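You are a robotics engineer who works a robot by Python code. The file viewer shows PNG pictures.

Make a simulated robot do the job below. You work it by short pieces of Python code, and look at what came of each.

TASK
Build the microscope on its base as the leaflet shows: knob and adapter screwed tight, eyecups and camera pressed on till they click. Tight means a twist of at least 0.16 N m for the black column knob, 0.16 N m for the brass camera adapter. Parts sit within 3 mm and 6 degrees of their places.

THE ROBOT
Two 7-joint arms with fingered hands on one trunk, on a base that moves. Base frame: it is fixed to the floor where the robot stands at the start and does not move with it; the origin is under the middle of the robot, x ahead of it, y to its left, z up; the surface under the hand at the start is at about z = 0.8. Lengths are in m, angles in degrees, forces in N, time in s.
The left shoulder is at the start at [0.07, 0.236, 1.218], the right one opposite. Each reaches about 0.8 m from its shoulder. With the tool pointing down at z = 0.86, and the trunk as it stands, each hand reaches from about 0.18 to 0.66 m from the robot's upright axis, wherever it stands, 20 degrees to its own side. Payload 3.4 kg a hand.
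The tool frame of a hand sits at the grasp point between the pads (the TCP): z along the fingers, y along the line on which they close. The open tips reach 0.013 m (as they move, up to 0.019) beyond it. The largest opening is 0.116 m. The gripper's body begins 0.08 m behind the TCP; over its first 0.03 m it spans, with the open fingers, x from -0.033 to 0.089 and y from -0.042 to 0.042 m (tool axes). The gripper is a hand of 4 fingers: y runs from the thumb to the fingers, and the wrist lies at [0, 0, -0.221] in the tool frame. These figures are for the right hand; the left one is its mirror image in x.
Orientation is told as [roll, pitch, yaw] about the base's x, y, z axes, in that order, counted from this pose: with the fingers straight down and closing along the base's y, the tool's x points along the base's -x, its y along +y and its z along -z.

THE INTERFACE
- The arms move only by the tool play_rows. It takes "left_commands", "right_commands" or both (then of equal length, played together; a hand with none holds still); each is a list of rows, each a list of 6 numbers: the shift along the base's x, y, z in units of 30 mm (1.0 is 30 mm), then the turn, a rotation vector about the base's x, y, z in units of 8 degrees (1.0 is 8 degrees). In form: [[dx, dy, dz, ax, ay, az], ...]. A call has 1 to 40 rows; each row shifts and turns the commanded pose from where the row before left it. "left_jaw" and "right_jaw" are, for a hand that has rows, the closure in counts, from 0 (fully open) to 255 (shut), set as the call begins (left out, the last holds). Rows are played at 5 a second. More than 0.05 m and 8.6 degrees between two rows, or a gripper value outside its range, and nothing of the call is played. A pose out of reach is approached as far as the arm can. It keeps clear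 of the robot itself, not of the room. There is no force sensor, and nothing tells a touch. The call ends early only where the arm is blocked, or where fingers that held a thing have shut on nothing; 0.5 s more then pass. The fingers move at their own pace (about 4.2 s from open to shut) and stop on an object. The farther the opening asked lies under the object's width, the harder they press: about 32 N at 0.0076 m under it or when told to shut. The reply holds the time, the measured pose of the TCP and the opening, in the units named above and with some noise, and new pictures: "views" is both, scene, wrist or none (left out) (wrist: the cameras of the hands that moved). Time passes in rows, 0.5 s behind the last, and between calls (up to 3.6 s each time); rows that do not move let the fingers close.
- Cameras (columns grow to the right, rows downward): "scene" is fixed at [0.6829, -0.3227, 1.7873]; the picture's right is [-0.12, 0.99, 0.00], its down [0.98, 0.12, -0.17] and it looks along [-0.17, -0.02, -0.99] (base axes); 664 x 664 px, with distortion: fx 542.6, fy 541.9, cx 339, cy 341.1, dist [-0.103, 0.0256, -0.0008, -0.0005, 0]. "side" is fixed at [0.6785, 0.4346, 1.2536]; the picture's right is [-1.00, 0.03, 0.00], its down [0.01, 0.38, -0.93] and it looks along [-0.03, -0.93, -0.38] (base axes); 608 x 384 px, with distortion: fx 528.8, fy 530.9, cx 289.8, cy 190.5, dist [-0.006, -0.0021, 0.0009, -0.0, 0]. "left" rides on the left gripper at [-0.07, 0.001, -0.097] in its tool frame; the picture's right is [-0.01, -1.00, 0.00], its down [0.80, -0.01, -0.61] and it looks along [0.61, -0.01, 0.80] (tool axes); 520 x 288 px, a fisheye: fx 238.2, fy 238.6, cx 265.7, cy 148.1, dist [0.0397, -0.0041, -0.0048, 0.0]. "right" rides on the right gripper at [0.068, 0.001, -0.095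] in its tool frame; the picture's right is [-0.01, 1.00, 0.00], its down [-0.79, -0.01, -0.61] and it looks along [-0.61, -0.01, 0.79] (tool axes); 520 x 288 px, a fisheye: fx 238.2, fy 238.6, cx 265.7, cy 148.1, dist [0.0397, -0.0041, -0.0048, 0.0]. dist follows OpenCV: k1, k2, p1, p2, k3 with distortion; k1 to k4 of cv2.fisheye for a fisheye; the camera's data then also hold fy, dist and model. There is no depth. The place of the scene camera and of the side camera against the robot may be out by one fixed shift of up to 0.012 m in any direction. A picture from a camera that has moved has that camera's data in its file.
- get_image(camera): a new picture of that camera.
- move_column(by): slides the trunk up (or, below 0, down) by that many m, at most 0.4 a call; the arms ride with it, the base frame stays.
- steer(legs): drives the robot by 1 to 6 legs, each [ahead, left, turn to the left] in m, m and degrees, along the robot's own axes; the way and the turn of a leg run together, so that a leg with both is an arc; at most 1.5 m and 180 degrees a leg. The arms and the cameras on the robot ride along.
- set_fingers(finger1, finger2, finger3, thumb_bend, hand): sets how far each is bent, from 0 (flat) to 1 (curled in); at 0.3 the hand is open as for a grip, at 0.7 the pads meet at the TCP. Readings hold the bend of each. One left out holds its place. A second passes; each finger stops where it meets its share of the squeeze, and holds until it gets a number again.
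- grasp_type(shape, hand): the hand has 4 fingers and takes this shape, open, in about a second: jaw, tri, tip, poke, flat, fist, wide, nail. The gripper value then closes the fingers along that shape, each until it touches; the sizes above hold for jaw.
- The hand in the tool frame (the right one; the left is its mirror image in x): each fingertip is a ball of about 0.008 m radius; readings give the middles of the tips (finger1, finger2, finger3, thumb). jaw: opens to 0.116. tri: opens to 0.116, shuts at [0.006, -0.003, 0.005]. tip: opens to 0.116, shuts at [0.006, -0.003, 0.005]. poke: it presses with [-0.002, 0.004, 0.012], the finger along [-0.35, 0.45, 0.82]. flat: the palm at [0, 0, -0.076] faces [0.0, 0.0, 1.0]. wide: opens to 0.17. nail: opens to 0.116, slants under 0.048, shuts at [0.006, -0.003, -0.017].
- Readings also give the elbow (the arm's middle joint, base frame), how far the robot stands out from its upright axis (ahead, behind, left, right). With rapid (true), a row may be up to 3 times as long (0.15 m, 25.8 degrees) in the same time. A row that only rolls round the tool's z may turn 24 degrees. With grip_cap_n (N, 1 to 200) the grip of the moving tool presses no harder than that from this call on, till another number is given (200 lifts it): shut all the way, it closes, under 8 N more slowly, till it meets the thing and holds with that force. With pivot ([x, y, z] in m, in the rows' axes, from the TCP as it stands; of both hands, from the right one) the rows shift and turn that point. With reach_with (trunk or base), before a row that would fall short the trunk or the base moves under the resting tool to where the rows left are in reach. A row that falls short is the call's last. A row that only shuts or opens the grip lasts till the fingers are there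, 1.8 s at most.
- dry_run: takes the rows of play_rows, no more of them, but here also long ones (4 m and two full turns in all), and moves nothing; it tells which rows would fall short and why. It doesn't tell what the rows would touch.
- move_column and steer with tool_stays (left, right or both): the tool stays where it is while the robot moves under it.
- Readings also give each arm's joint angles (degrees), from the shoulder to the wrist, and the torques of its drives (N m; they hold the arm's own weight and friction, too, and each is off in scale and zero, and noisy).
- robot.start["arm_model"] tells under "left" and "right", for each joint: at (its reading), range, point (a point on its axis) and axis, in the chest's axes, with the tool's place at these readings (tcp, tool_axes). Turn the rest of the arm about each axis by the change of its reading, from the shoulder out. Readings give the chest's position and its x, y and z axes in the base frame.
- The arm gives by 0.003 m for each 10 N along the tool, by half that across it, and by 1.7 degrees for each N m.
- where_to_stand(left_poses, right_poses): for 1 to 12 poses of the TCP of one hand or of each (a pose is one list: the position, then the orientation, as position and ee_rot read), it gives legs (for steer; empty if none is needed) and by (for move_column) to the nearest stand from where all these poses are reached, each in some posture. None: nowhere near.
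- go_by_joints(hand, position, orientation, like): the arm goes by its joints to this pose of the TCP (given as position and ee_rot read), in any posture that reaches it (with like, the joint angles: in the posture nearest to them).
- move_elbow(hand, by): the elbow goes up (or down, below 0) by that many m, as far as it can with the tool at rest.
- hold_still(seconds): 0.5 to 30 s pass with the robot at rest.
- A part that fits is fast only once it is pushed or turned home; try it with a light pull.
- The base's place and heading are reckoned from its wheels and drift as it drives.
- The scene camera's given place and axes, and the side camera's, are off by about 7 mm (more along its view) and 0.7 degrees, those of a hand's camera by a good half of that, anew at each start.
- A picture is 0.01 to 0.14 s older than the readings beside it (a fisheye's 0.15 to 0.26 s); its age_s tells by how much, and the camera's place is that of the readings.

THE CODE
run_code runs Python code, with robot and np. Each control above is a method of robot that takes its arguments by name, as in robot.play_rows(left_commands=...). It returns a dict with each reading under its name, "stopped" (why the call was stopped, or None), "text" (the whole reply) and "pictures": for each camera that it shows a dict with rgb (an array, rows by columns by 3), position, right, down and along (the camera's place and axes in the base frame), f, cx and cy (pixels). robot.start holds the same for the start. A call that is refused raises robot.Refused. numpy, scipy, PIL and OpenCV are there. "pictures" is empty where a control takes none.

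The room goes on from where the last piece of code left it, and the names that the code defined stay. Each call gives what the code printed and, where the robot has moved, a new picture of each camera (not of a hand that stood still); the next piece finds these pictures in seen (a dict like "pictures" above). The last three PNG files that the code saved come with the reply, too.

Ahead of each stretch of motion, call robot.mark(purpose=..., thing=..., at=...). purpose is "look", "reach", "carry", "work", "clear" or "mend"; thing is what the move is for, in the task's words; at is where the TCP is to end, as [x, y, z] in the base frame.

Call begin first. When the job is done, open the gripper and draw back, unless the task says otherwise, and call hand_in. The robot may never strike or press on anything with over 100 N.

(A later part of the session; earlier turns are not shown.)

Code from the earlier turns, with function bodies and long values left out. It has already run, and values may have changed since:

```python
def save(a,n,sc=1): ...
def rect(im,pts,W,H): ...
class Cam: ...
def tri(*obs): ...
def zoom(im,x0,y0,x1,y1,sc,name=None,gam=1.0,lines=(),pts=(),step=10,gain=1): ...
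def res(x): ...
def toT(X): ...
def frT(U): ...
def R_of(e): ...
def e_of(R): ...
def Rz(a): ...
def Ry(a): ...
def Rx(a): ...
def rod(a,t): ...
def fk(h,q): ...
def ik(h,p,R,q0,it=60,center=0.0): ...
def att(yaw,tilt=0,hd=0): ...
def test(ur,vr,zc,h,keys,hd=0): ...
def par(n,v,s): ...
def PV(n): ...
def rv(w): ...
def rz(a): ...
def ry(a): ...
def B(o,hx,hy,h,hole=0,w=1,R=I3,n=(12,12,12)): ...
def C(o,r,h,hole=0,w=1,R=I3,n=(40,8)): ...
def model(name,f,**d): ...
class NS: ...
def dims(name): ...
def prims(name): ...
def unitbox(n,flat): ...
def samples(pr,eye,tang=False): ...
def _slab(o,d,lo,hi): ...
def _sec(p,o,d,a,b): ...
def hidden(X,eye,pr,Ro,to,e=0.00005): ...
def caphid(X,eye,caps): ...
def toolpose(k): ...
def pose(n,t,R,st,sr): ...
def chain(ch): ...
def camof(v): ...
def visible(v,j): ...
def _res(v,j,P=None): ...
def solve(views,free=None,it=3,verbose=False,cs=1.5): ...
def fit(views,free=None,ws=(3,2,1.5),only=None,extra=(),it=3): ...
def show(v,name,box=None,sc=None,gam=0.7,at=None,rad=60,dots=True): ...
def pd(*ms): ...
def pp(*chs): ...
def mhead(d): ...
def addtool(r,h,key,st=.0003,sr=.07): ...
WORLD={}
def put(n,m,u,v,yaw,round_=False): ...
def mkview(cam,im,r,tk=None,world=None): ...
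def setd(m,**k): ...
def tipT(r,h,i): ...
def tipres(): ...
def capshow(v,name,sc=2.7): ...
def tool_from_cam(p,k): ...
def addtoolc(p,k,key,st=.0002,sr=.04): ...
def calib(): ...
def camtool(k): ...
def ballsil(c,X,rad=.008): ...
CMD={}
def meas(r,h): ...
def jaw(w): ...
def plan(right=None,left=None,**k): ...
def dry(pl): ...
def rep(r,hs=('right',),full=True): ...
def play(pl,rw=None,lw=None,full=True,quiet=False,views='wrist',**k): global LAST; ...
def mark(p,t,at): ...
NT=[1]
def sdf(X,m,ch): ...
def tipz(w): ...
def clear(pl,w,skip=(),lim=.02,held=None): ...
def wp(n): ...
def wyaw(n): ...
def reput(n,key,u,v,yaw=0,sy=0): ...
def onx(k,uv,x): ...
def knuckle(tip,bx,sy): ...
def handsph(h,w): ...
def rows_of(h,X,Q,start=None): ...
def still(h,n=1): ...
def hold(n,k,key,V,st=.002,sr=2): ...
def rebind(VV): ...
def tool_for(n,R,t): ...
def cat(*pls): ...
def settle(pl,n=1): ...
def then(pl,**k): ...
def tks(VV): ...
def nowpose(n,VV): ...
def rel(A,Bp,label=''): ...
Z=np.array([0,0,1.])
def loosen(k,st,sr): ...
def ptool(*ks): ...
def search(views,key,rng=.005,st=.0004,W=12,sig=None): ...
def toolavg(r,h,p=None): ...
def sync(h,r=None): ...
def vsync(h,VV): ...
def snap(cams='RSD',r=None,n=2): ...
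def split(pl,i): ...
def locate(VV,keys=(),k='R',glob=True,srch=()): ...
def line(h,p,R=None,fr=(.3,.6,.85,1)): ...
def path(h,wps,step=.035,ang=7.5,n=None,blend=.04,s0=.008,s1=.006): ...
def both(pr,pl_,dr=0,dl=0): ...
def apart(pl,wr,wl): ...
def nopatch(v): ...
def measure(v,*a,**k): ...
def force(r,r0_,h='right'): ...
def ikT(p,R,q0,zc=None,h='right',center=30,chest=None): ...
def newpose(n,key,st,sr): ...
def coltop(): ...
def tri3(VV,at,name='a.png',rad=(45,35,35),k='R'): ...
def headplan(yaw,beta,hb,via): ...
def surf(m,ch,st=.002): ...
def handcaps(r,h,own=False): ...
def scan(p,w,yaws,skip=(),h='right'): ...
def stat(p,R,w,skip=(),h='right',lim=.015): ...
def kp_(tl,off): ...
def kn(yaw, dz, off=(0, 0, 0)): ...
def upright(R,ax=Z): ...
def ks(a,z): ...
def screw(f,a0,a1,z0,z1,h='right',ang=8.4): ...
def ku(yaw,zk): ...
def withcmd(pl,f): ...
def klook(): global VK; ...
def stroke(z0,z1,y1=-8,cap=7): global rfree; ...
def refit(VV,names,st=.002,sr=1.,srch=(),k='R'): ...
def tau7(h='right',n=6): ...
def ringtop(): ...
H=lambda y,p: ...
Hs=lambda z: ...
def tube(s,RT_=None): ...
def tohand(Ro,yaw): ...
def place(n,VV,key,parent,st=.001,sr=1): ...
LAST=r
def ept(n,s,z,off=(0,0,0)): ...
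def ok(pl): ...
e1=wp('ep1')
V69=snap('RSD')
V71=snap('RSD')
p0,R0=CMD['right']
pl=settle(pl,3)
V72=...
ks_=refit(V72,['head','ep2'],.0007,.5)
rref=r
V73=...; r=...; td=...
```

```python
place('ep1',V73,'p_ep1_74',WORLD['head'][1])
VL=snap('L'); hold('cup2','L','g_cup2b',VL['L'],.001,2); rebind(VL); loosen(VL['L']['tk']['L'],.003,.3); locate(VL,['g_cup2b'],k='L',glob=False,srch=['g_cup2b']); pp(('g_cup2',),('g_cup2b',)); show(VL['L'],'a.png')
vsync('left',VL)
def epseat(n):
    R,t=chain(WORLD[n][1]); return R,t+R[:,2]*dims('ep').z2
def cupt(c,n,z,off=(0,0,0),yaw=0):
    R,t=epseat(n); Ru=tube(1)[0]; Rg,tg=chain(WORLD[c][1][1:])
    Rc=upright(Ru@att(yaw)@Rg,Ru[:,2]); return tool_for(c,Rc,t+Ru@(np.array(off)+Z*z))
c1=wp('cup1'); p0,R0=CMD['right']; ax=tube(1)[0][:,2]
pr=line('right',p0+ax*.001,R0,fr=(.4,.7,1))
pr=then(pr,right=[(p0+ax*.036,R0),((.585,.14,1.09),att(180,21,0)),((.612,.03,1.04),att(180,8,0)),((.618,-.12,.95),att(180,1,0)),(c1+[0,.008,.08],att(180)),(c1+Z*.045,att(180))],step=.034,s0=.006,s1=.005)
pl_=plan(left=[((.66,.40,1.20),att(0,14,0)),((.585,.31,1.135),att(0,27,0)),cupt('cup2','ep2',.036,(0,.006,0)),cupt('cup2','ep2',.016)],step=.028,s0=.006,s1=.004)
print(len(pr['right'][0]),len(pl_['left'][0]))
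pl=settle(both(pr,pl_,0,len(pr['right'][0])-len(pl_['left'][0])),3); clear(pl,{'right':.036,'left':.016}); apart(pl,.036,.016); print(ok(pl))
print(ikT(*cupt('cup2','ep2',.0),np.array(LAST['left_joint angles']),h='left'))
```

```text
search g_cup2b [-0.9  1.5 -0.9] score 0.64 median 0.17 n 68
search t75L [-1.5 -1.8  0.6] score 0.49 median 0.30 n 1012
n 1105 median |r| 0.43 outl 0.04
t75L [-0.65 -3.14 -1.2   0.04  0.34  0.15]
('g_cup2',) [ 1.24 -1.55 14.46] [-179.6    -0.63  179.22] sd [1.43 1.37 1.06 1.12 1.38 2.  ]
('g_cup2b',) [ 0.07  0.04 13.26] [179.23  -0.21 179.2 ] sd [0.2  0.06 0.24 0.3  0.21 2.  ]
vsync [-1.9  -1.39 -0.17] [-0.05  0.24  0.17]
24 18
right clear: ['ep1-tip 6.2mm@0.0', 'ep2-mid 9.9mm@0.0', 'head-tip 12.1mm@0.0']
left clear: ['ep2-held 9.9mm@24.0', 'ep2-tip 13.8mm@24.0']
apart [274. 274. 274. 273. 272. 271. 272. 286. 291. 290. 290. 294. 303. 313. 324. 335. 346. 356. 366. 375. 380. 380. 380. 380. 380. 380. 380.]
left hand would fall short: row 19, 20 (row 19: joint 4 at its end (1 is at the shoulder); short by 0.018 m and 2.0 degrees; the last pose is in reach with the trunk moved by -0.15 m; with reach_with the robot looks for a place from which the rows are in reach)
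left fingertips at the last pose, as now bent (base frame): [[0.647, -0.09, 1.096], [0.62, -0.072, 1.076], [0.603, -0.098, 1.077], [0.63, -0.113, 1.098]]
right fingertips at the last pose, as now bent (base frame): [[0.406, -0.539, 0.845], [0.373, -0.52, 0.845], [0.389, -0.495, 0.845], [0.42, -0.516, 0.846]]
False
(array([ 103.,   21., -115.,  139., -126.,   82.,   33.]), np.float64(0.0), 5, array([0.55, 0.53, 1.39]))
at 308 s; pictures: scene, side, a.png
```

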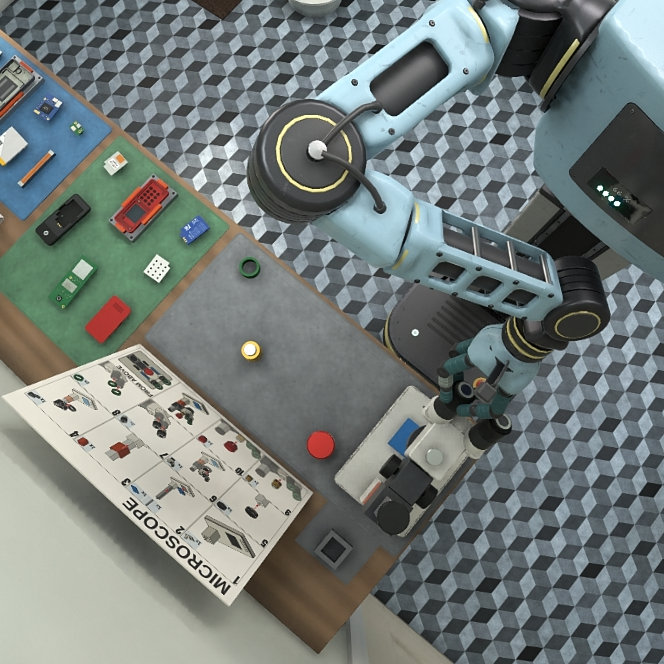

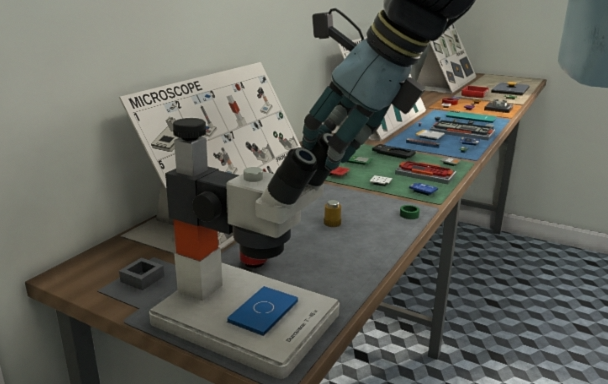

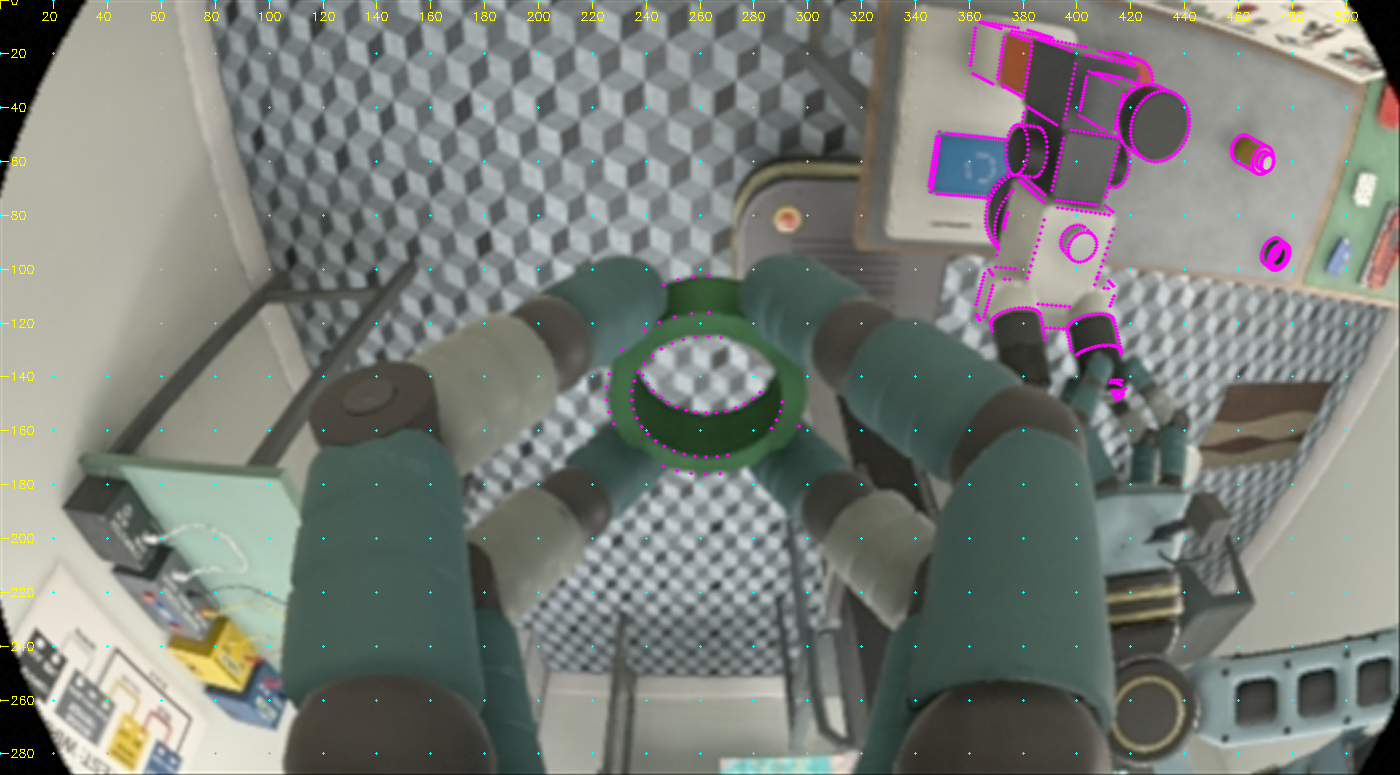

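```python
pl_=plan(left=[((.68,.36,1.195),att(0,8,0)),((.612,.25,1.137),att(0,20,0)),cupt('cup2','ep1',.036,(.004,.006,0)),cupt('cup2','ep1',.016)],step=.03,s0=.006,s1=.004)
print(len(pr['right'][0]),len(pl_['left'][0]))
pl=settle(both(pr,pl_,0,6),3); clear(pl,{'right':.036,'left':.016}); d=apart(pl,.036,.016)
print(ikT(*cupt('cup2','ep1',.0),np.array(LAST['left_joint angles']),h='left'))
if ok(pl) and d>.1:
    mark('carry','eyecup',cupt('cup2','ep1',0)[0])
    r=play(pl,rw=.036)
    V76=snap('RLSD'); hold('cup2','L','g_cup2c',V76['L'],.001,2); ks_=refit(V76,['ep1'],.001,1.)
    for k in 'RL': loosen(V76['R']['tk'][k],.002,.25)
    search([V76['L']],V76['R']['tk']['L'],.005,.0004); search([V76['R']],V76['R']['tk']['R'],.005,.0004)
    locate(V76,ks_+['g_cup2c'],k='L',glob=True)
    rel(nowpose('cup2',V76),epseat('ep1'),'cup2'); rel(chain(WORLD['ep1'][1]),tube(-1),'ep1'); rel(toolpose(V76['R']['tk']['R']),nowpose('cup1',V76),'right')
    tri3(V76,epseat('ep1')[1]+Z*.01,rad=(80,40,35),k='L'); tri3(V76,c1+Z*.01,'b.png',rad=(80,40,35))
```

```text
24 18
right clear: ['ep1-tip 6.2mm@0.0', 'ep2-mid 9.9mm@0.0', 'head-tip 12.1mm@0.0']
left clear: ['ep1-held 10.1mm@24.0', 'ep1-tip 13.8mm@24.0']
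apart [274. 274. 274. 273. 272. 271. 272. 284. 288. 285. 277. 274. 275. 277. 280. 283. 288. 294. 300. 310. 318. 318. 318. 318. 318. 318. 318.]
(array([ 103.,    7., -112.,  128., -120.,   82.,   35.]), np.float64(0.0), 16, array([0.57, 0.46, 1.39]))
right t=315.1 cmd [ 616.4 -215.4  847.8] err [-0.2  0.1  1.1] rot [0.3 0.2 0.4] w=35.4 | cam err [-0.92  0.98  2.44] [0.34 0.15 0.51] 
   q [77.6, 71.7, -126.0, 91.2, -96.7, 42.5, -65.2] tau [7.55, 2.14, 4.02, -0.53, 0.12, 0.03, -0.07] elbow [ 0.419  -0.2765  1.2973] chest [0.2366 0.205  1.3374]
   tips [[18.2, 26.1, 5.1], [-19.1, 26.1, 4.5], [-19.3, -25.9, 5.2], [19.5, -26.6, 5.1]] [0.58, 0.57, 0.57, 0.58]
left t=315.1 cmd [ 571.   199.3 1089.5] err [1.2 3.4 0.4] rot [ 0.15 -0.48 -0.08] w=18.3 | cam err [-0.33  2.94 -0.31] [-0.   -0.42 -0.09] 
   q [97.5, 10.4, -106.6, 131.5, -122.5, 89.8, 33.2] tau [10.33, -0.67, 6.98, 0.1, -0.26, 0.22, 0.02] elbow [0.5658 0.4734 1.3643] chest [0.2366 0.205  1.3374]
   tips [[-18.1, 15.5, 4.9], [18.4, 15.3, 3.3], [18.8, -16.5, 3.5], [-19.2, -13.8, 3.5]] [0.65, 0.65, 0.65, 0.65]
search t76R [ 0.6  1.5 -0. ] score 0.51 median 0.12 n 122
n 971 median |r| 0.34 outl 0.01
t76R [ 0.35  1.57 -0.6   0.04 -0.    0.  ]
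search t76L [-0.7 -1.1 -1. ] score 0.50 median 0.20 n 518
search t76R [ 0.2  1.8 -0.8] score 0.50 median 0.13 n 122
search t76L [-0.4 -0.8 -1.3] score 0.50 median 0.24 n 582
n 971 median |r| 0.34 outl 0.01
n 89148 median |r| 0.29 outl 0.02
t76L [-0.51 -0.95 -1.06  0.03  0.05 -0.08]
cup2 rel mm [-0.14  2.19 14.98] deg [-1.51 -1.31 -1.45] axis [-1.29  1.53]
ep1 rel mm [ -0.87   0.9  -21.68] deg [0.73 0.53 0.52] axis [ 0.53 -0.72]
right rel mm [-0.21  2.09 46.21] deg [-179.62   -0.71    0.27] axis [-0.18  0.38]
at 315 s; pictures: scene, right, left, side, a.png, b.png
```

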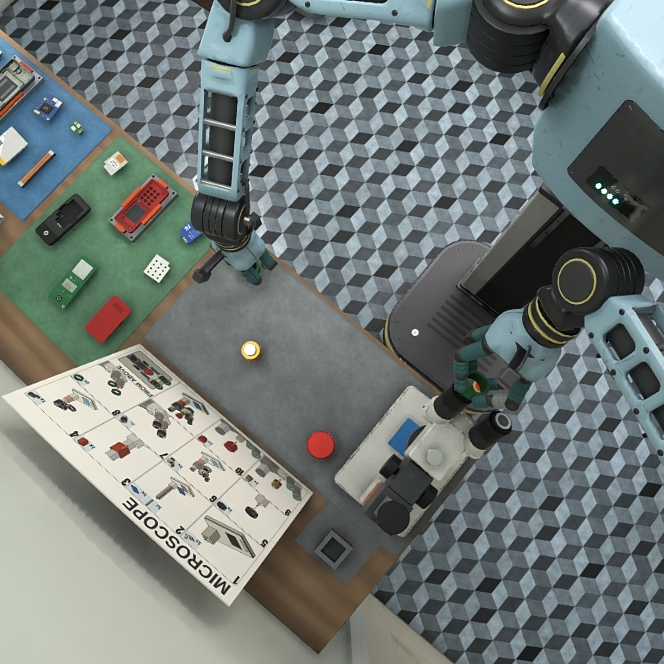

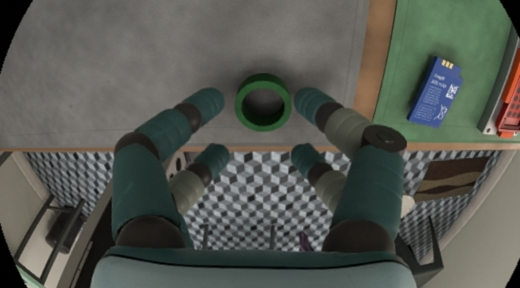

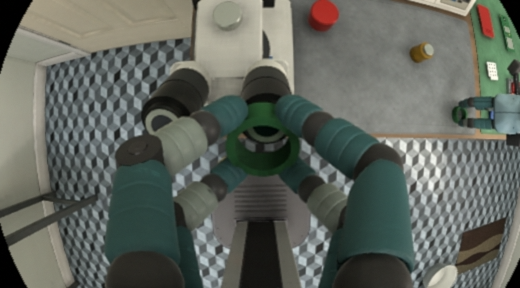

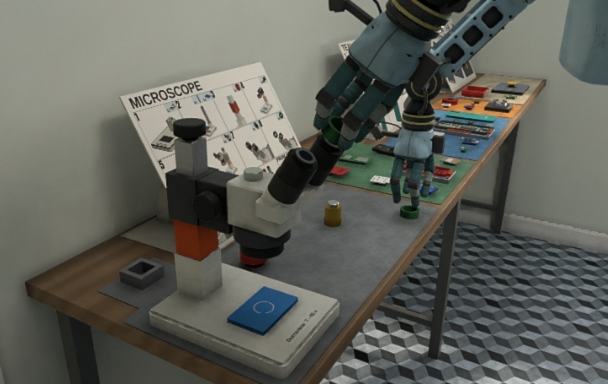

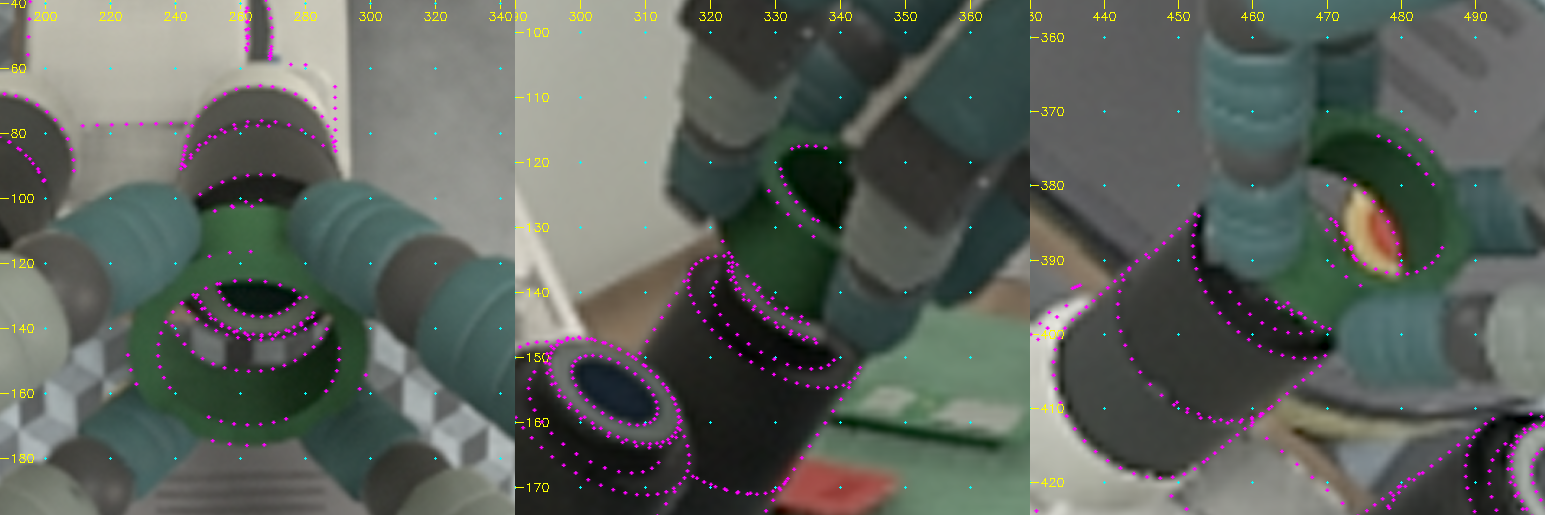

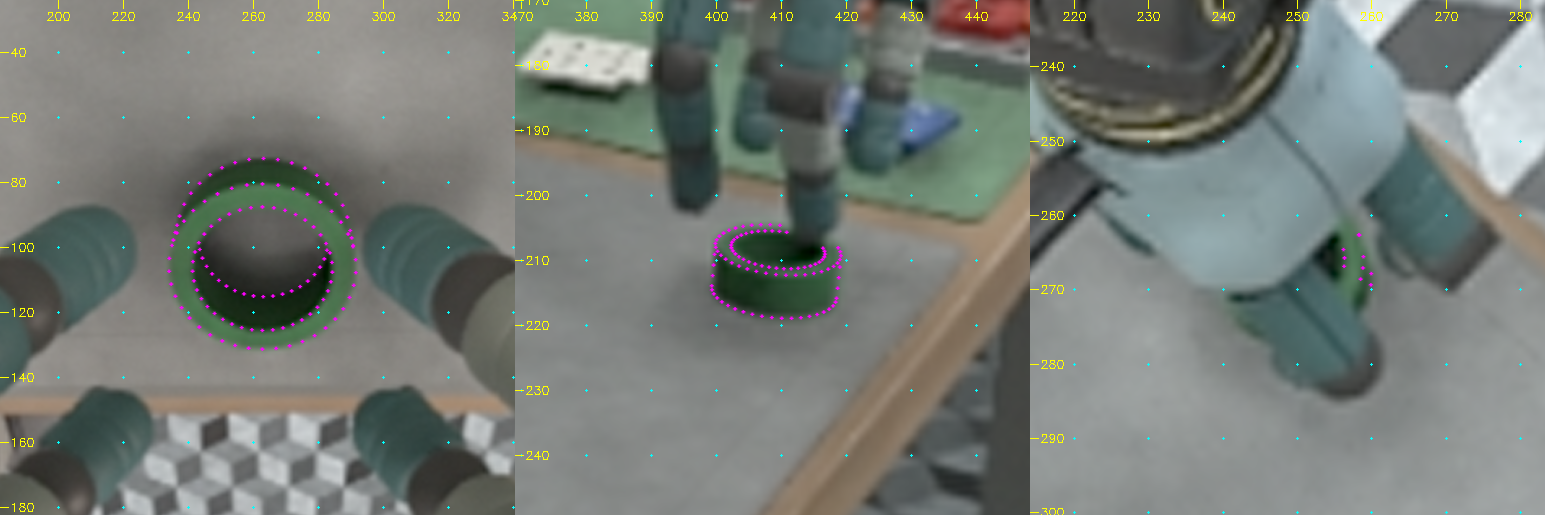

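```python
vsync('right',V76); vsync('left',V76); c1=wp('cup1'); pp(('g_cup2b',),('g_cup2c',))
pr=plan(right=[(c1+Z*.033,att(180)),(c1+Z*.0146,att(180))],step=.012,s0=.006,s1=.003)
pl_=line('left',*cupt('cup2','ep1',.0082),fr=(.4,.8,1))
r=play(settle(both(pr,pl_),2)); rref=r
def both_loc(keys=(),glob=False):
    VV=snap('RLSD')
    for k in 'RL': loosen(VV['R']['tk'][k],.0015,.25)
    return VV
def both_fit(VV,keys=(),glob=False):
    search([VV['R']],VV['R']['tk']['R'],.004,.0004); locate(VV,keys,k='L',glob=glob)
V77=both_loc(); both_fit(V77,['g_cup2c'],True)
rel(nowpose('cup2',V77),epseat('ep1'),'cup2'); rel(toolpose(V77['R']['tk']['R']),nowpose('cup1',V77),'right')
tri3(V77,epseat('ep1')[1]+Z*.01,rad=(60,35,30),k='L'); tri3(V77,c1+Z*.01,'b.png',rad=(80,40,35))
```

```text
vsync [-0.2   2.11  1.23] [0.38 0.17 0.46]
vsync [-0.08  2.21 -1.03] [ 0.1  -0.4  -0.17]
('g_cup2b',) [ 0.07  0.04 13.26] [179.23  -0.21 179.2 ] sd [0.2  0.06 0.24 0.3  0.21 2.  ]
('g_cup2c',) [ 0.21 -0.1  13.47] [-179.98    0.07  179.23] sd [0.3  0.27 0.35 0.3  0.24 2.  ]
right t=317.2 cmd [ 616.4 -215.4  817.4] err [ 0.8 -1.4 -0.9] rot [ 0.   0.  -0.1] w=35.4 | cam err [ 0.25 -1.31 -0.41] [ 0.06 -0.03 -0.01] 
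   q [69.2, 67.5, -121.7, 84.8, -96.2, 38.7, -65.5] tau [8.29, 3.34, 3.75, -0.29, 0.0, -0.01, 0.03] elbow [ 0.4321 -0.267   1.2766] chest [0.2367 0.2048 1.337 ]
   tips [[18.2, 26.1, 5.1], [-19.1, 26.1, 4.5], [-19.3, -25.9, 5.2], [19.5, -26.6, 5.1]] [0.58, 0.57, 0.57, 0.58]
left t=317.2 cmd [ 574.6  199.3 1082.8] err [0.7 0.2 1.7] rot [ 0.05 -0.26  0.11] w=17.5 | cam err [-1.12 -0.1   1.71] [-0.16 -0.22  0.07] 
   q [96.9, 9.5, -106.9, 129.6, -122.2, 89.5, 32.6] tau [11.07, -0.66, 6.87, 0.28, -0.24, 0.34, -0.01] elbow [0.5696 0.472  1.3607] chest [0.2367 0.2048 1.337 ]
   tips [[-18.1, 15.5, 4.9], [18.4, 15.3, 3.3], [18.8, -16.5, 3.5], [-19.2, -13.8, 3.5]] [0.65, 0.65, 0.65, 0.65]
search t77R [-0.4  1.6  0. ] score 0.48 median 0.11 n 122
search t77L [ 0.3 -0.6 -0.9] score 0.49 median 0.23 n 544
n 749 median |r| 0.32 outl 0.01
n 92680 median |r| 0.29 outl 0.01
t77L [ 0.12 -0.66 -1.18  0.02 -0.05 -0.13]
cup2 rel mm [ 0.14 -0.58  8.56] deg [-1.09 -0.94 -1.32] axis [-0.93  1.1 ]
right rel mm [ 0.09  0.06 13.89] deg [179.97  -0.09   0.  ] axis [ 0.   -0.03]
at 317 s; pictures: scene, right, left, side, a.png, b.png
```

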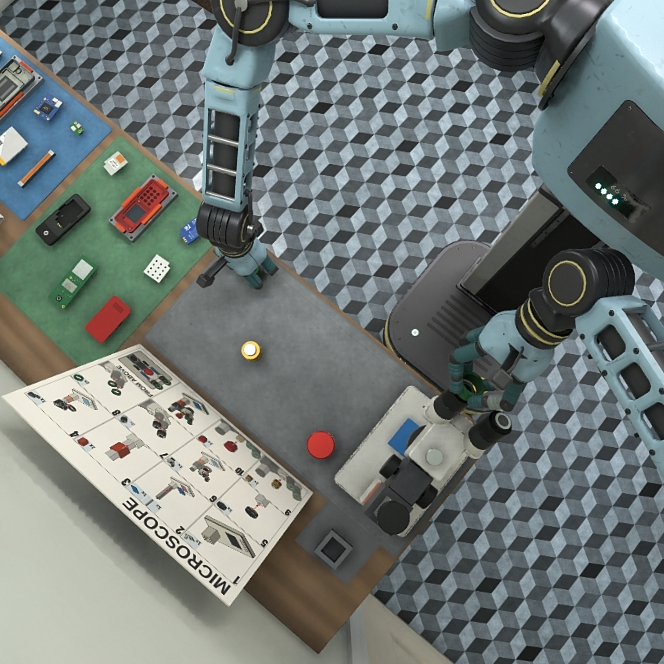

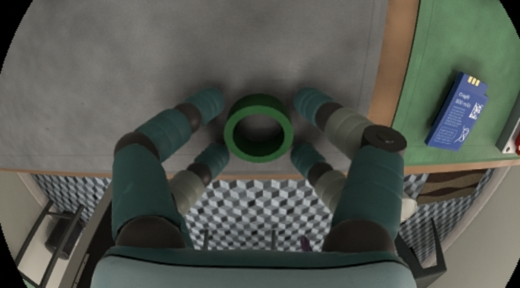

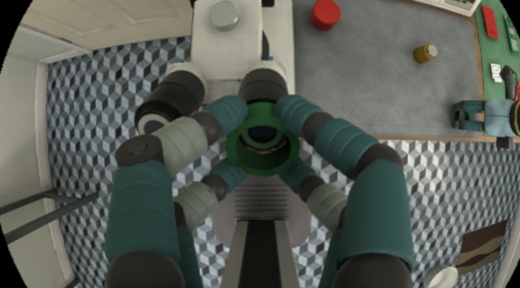

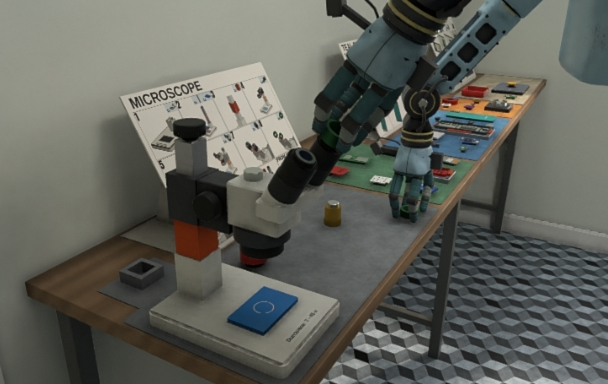

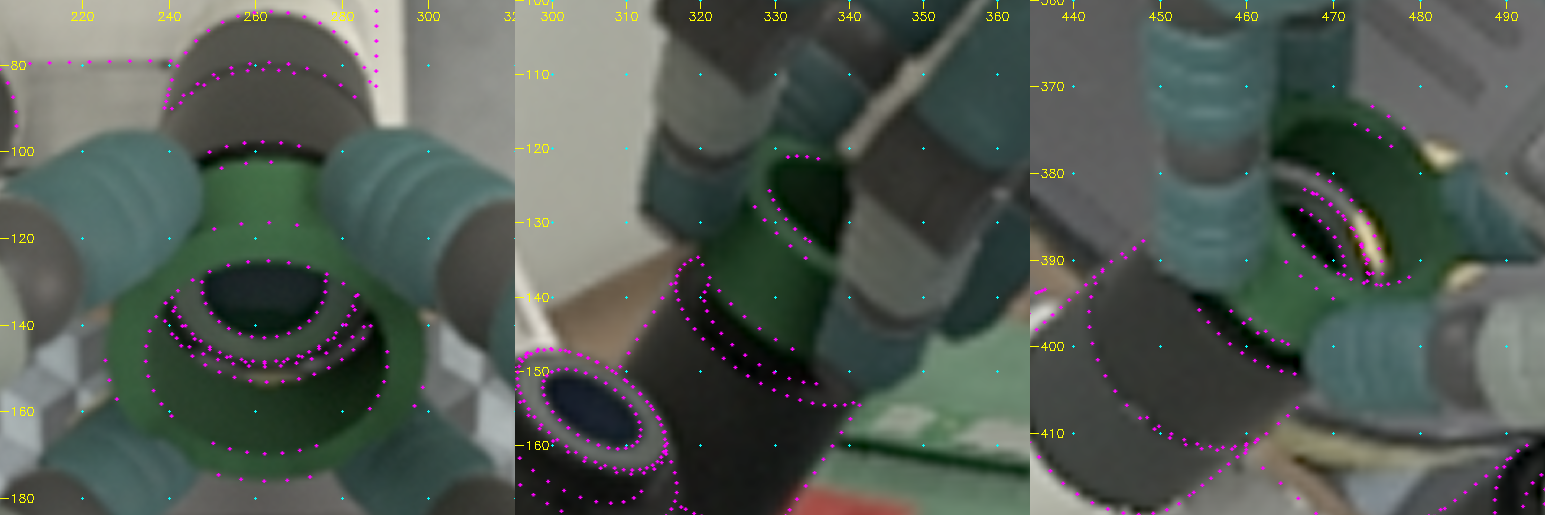

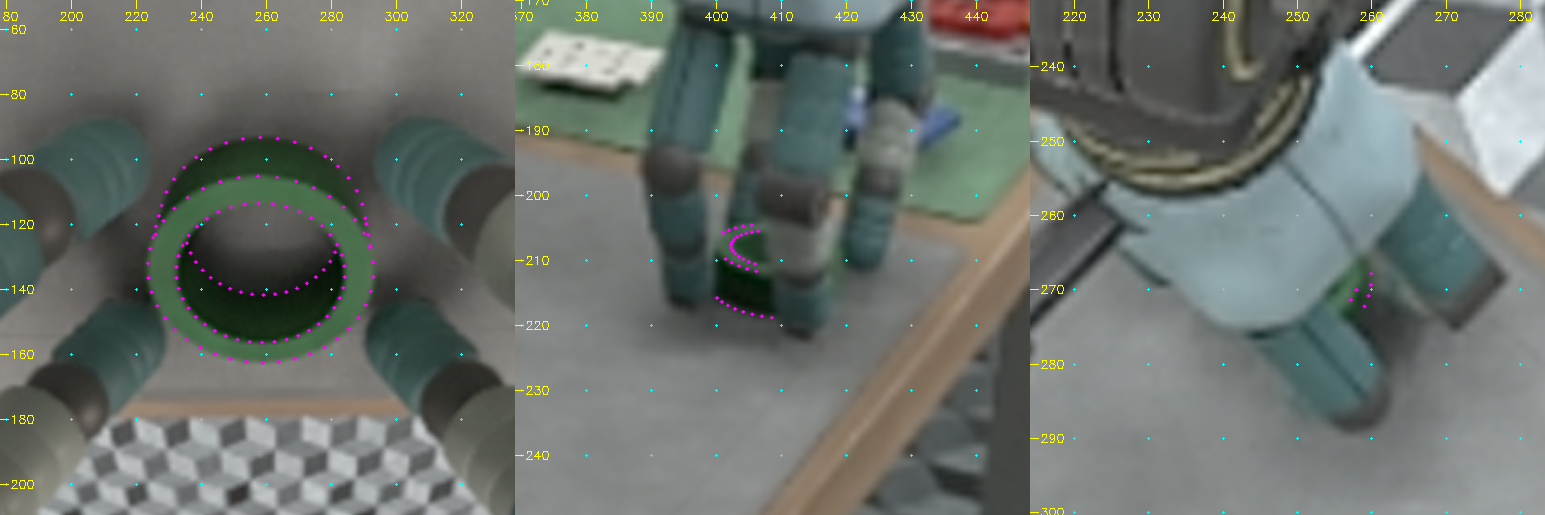

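```python
mark('reach','second eyecup',c1+Z*.0146)
r=play(still('right',1),rw=.0125,grip_cap_n=12)
vsync('left',V77); mark('work','eyecup',cupt('cup2','ep1',0)[0])
r=play(settle(plan(left=[cupt('cup2','ep1',.0066),cupt('cup2','ep1',-.0005)],step=.0025,ang=1,s0=.0015,s1=.002,blend=.0005),2)); f=force(r,rref,'left'); print('force',f,f@tube(1)[0])
def cuplook(c,n,k):
    global VC
    VC=snap(k+'SD'); key='g_%s_%d'%(c,NT[0]); keep=dict(WORLD); hold(c,k,key,VC[k],.001,1.5); loosen(VC[k]['tk'][k],.0015,.25); ks_=refit(VC,['head',n],.0007,.5,k=k); locate(VC,ks_+[key],k=k,glob=False,srch=[key])
    rel(nowpose(c,VC),epseat(n),c); rel(chain(WORLD[n][1]),tube(-1 if n=='ep1' else 1),n); pp((key,),WORLD['head'][1]); tri3(VC,epseat(n)[1]+Z*.005,rad=(60,35,30),k=k); WORLD.update(keep)
cuplook('cup2','ep1','L')
```

```text
right t=318.6 cmd [ 616.4 -215.4  817.4] err [ 0.7 -1.4 -0.9] rot [ 0.   0.  -0.1] w=18.2 | cam err [ 0.31 -1.39 -0.41] [ 0.05 -0.03 -0.02] 
   q [69.2, 67.5, -121.7, 84.8, -96.2, 38.6, -65.5] tau [8.22, 3.24, 3.81, -0.45, 0.04, 0.02, -0.01] elbow [ 0.4321 -0.267   1.2766] chest [0.2367 0.2048 1.3371]
   tips [[19.1, 15.0, 4.3], [-19.0, 12.7, 2.6], [-19.7, -15.0, 4.0], [20.4, -13.6, 3.4]] [0.66, 0.68, 0.65, 0.64]
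vsync [-0.06 -0.63  0.53] [-0.04 -0.29 -0.04]
left t=320.7 cmd [ 579.1  199.3 1075.5] err [0.5 2.3 1.6] rot [-0.03  0.46 -0.04] w=18.4 | cam err [-1.41  1.25  2.44] [-0.04  0.43 -0.06] 
   q [96.3, 10.2, -107.8, 128.8, -122.8, 88.2, 31.6] tau [11.04, -0.39, 5.78, 0.42, -0.08, 0.59, 0.04] elbow [0.5686 0.4745 1.3587] chest [0.2355 0.2053 1.3368]
   tips [[-18.1, 15.5, 4.9], [18.4, 15.3, 3.3], [18.8, -16.5, 3.5], [-19.2, -13.8, 3.5]] [0.66, 0.65, 0.64, 0.64]
force [-0.6 -1.4  1.4] [ 0.1981 -1.4042  1.5063]
search t78L [-0.  -1.5 -1.2] score 0.47 median 0.22 n 500
n 1500 median |r| 0.38 outl 0.01
t78L [-0.05 -1.22 -1.06  0.05 -0.16 -0.08]
search g_cup2_78 [-0.3 -0.3 -0.6] score 0.33 median 0.09 n 49
search t78L [-0.  -1.2 -1.4] score 0.48 median 0.22 n 494
n 1505 median |r| 0.38 outl 0.01
t78L [-0.01 -1.1  -1.45  0.01 -0.18 -0.1 ]
cup2 rel mm [ 0.06 -0.17  0.74] deg [-1.23 -0.06 -1.29] axis [-0.04  1.23]
ep1 rel mm [ -0.44   0.91 -21.74] deg [0.89 0.01 0.51] axis [ 0.02 -0.89]
('g_cup2_78',) [ 0.11 -0.53 13.18] [-179.45    0.43  179.23] sd [0.16 0.13 0.17 0.58 0.39 1.5 ]
('tab', 'p_base', 'p_head_78') [663.76 230.28 920.75] [-0.36 -1.04 -0.  ] sd [0.09 0.13 0.05 0.06 0.04 0.05]
at 321 s; pictures: scene, right, left, side, a.png
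```

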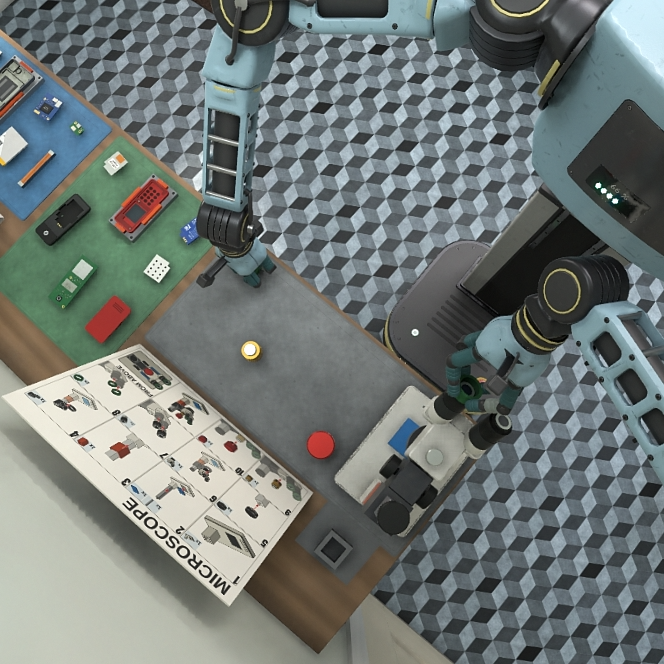

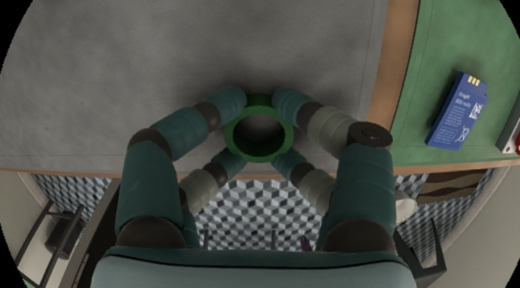

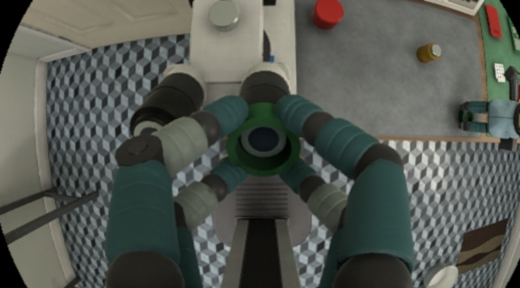

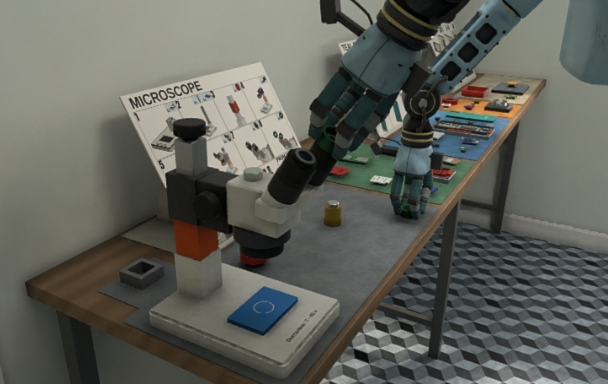

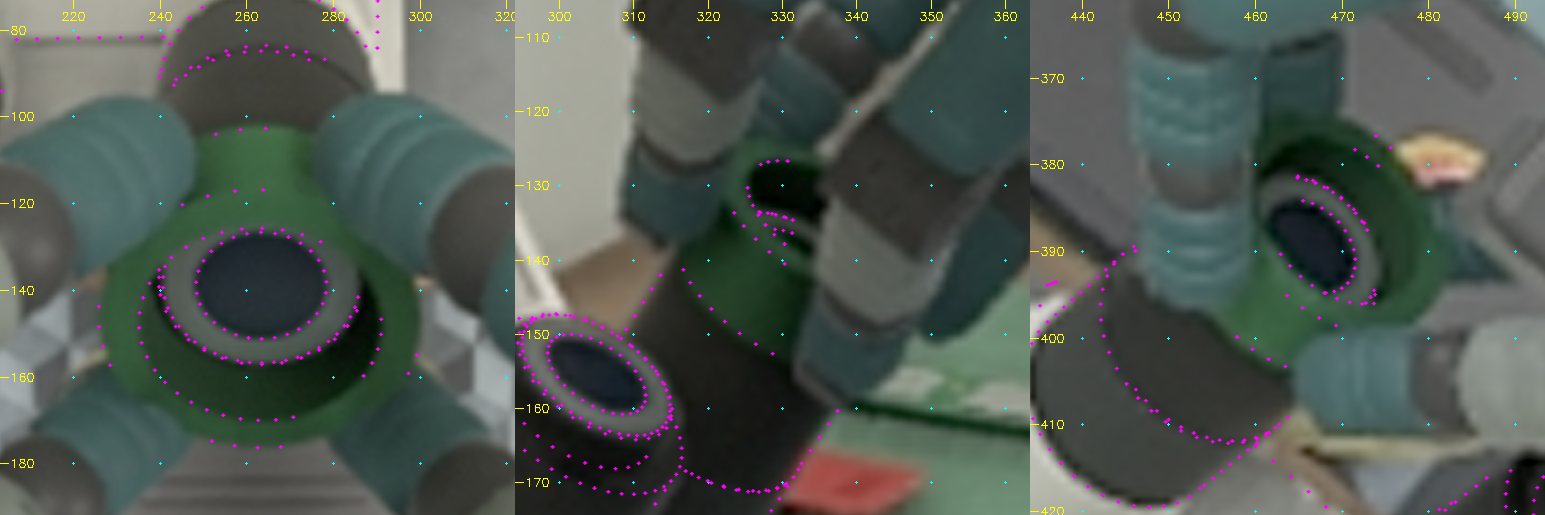

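```python
r=play(settle(line('left',*cupt('cup2','ep1',-.0055,(0,-.0003,0)),fr=(.35,.7,1)),2)); f=force(r,rref,'left'); print('force',f,f@tube(1)[0])
cuplook('cup2','ep1','L')
```

```text
left t=322.4 cmd [ 581.7  199.  1071.2] err [-3.4  1.2  3.5] rot [-0.02  0.26 -0.04] w=18.4 | cam err [-4.19 -0.39  5.3 ] [-0.16  0.26 -0.05] 
   q [96.1, 10.1, -108.0, 128.2, -123.1, 87.9, 31.3] tau [9.43, 0.4, 3.18, -1.76, -0.11, 0.38, -0.04] elbow [0.5694 0.4738 1.3607] chest [0.2325 0.2047 1.3381]
   tips [[-18.4, 14.2, 3.7], [18.4, 15.3, 3.3], [18.8, -16.5, 3.5], [-19.2, -13.8, 3.5]] [0.66, 0.66, 0.64, 0.64]
force [-6.7 -0.4 12.3] [ 0.5733 -0.4323 13.9937]
search t79L [ 1.2 -0.   0.6] score 0.47 median 0.22 n 505
n 1524 median |r| 0.38 outl 0.01
t79L [ 0.87 -0.42  0.13  0.13 -0.06 -0.04]
search g_cup2_79 [-0.  -0.3 -1.2] score 0.33 median 0.09 n 50
search t79L [ 0.9 -0.4 -0.2] score 0.49 median 0.22 n 506
n 1517 median |r| 0.36 outl 0.01
t79L [ 1.03 -0.24 -0.44  0.05 -0.05 -0.04]
cup2 rel mm [ 0.01 -0.15  0.64] deg [-1.45 -0.38 -1.3 ] axis [-0.36  1.45]
ep1 rel mm [ -0.69   0.78 -21.55] deg [0.76 0.41 0.52] axis [ 0.42 -0.76]
('g_cup2_79',) [ 0.26 -0.67 12.54] [-179.34    0.43  179.23] sd [0.19 0.12 0.19 0.56 0.38 1.5 ]
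('tab', 'p_base', 'p_head_79') [663.8  230.07 920.49] [-0.17 -1.17  0.18] sd [0.09 0.13 0.05 0.06 0.04 0.04]
at 322 s; pictures: scene, side, a.png
```

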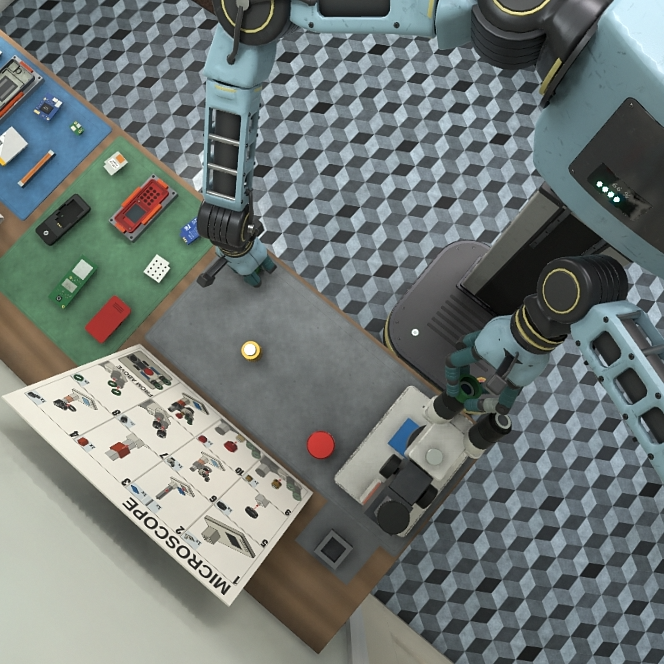

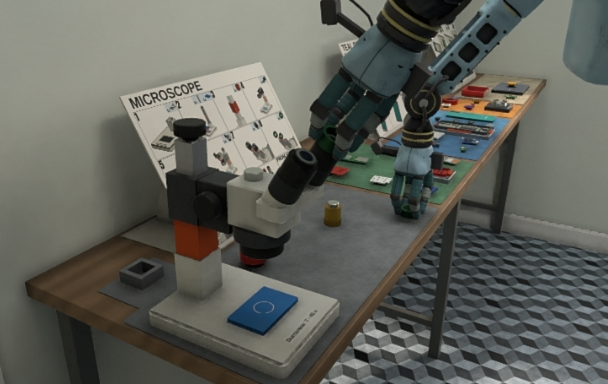

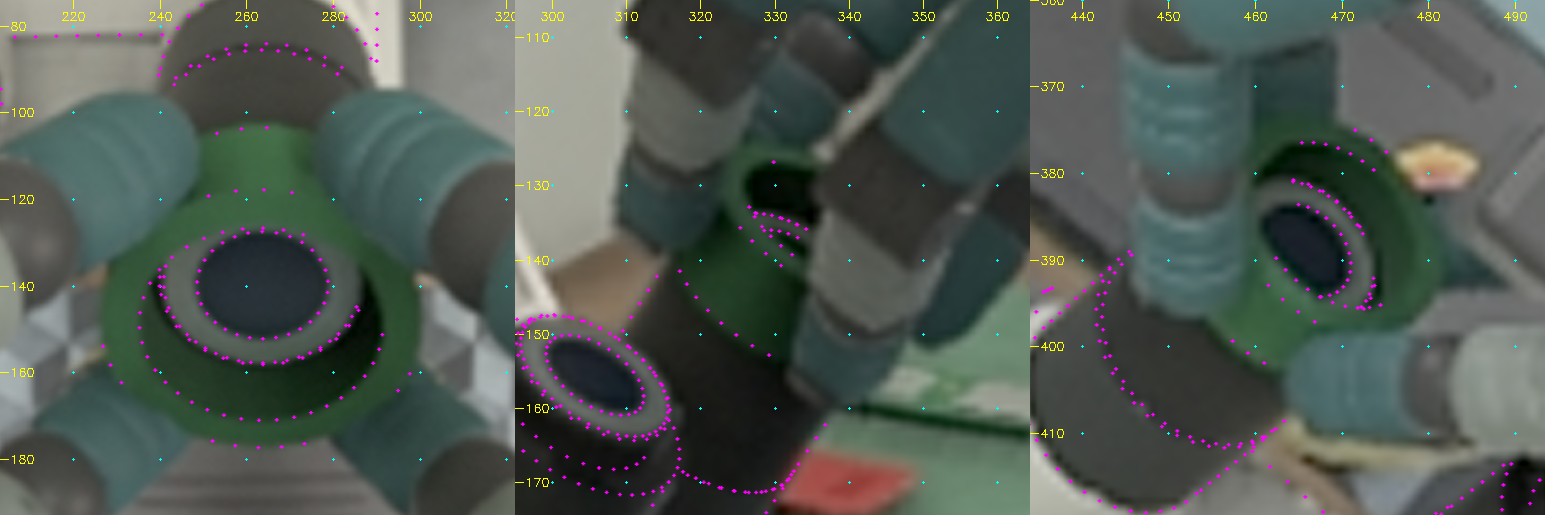

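```python
r=play(settle(line('left',*cupt('cup2','ep1',.0038,(0,-.0003,0)),fr=(.4,.75,1)),2)); f=force(r,rref,'left'); print('force',f,f@tube(1)[0])
def cuplook(c,n,k):
    global VC
    VC=snap(k+'SD'); key='g_%s_%d'%(c,NT[0]); keep=dict(WORLD); hold(c,k,key,VC[k],.001,1.5); loosen(VC[k]['tk'][k],.0015,.25)
    kn_='p_%s_%d'%(n,NT[0]); newpose(n,kn_,.003,1); rebind(VC); search([VC[k]],VC[k]['tk'][k],.003,.0003); search(list(VC.values()),kn_,.004,.0003)
    ks_=refit(VC,['head'],.0007,.5,k=k); locate(VC,ks_+[key,kn_],k=k,glob=False)
    rel(nowpose(c,VC),epseat(n),c); rel(chain(WORLD[n][1]),tube(-1 if n=='ep1' else 1),n); pp((key,),WORLD['head'][1]); tri3(VC,epseat(n)[1]+Z*.005,rad=(60,35,30),k=k); WORLD.update(keep)
    save(np.hstack([show(VC[c_],None,at=epseat(n)[1],rad=r_,sc=520/(2*r_),dots=False)[:515,:515] for c_,r_ in zip((k,'D','S'),(70,35,30))]),'b.png')
cuplook('cup2','ep1','L')
```

```text
left t=324.0 cmd [ 576.9  199.  1079.2] err [1.  1.6 0.3] rot [-0.02  0.26 -0.04] w=18.0 | cam err [-0.02  1.35  1.17] [-0.09  0.51 -0.05] 
   q [97.1, 9.8, -107.9, 129.0, -122.1, 87.9, 32.1] tau [11.53, -0.95, 7.66, 0.18, -0.24, 0.44, -0.02] elbow [0.5691 0.4718 1.3667] chest [0.236  0.206  1.3384]
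   tips [[-18.5, 14.6, 4.2], [18.4, 15.3, 3.3], [18.8, -16.5, 3.5], [-19.2, -13.8, 3.5]] [0.66, 0.65, 0.64, 0.64]
force [ 0.9 -0.3 -2.3] [-0.4117 -0.2929 -2.4361]
search t80L [ 0.3 -0.6 -1.5] score 0.44 median 0.23 n 457
search p_ep1_80 [-0.7  0.2  2. ] score 0.50 median 0.17 n 169
search t80L [ 0.3 -0.6 -1.5] score 0.50 median 0.22 n 513
n 1565 median |r| 0.39 outl 0.01
t80L [ 0.28 -0.51 -1.53  0.04 -0.02 -0.09]
search t80L [ 0.3 -0.5 -1.2] score 0.51 median 0.22 n 516
n 1560 median |r| 0.35 outl 0.01
t80L [ 0.18 -0.61 -1.36  0.09 -0.06 -0.12]
cup2 rel mm [-0.02 -0.08  0.55] deg [-0.64  0.14 -1.32] axis [0.15 0.63]
ep1 rel mm [ -0.25   0.33 -19.37] deg [ 0.12 -0.    0.52] axis [ 0.   -0.12]
('g_cup2_80',) [ 0.2  -0.57 13.7 ] [-179.36    0.27  179.24] sd [0.15 0.12 0.16 0.53 0.42 1.5 ]
('tab', 'p_base', 'p_head_80') [663.76 230.33 920.83] [-0.25 -1.    0.05] sd [0.09 0.13 0.05 0.06 0.04 0.04]
at 324 s; pictures: scene, left, side, a.png, b.png
```

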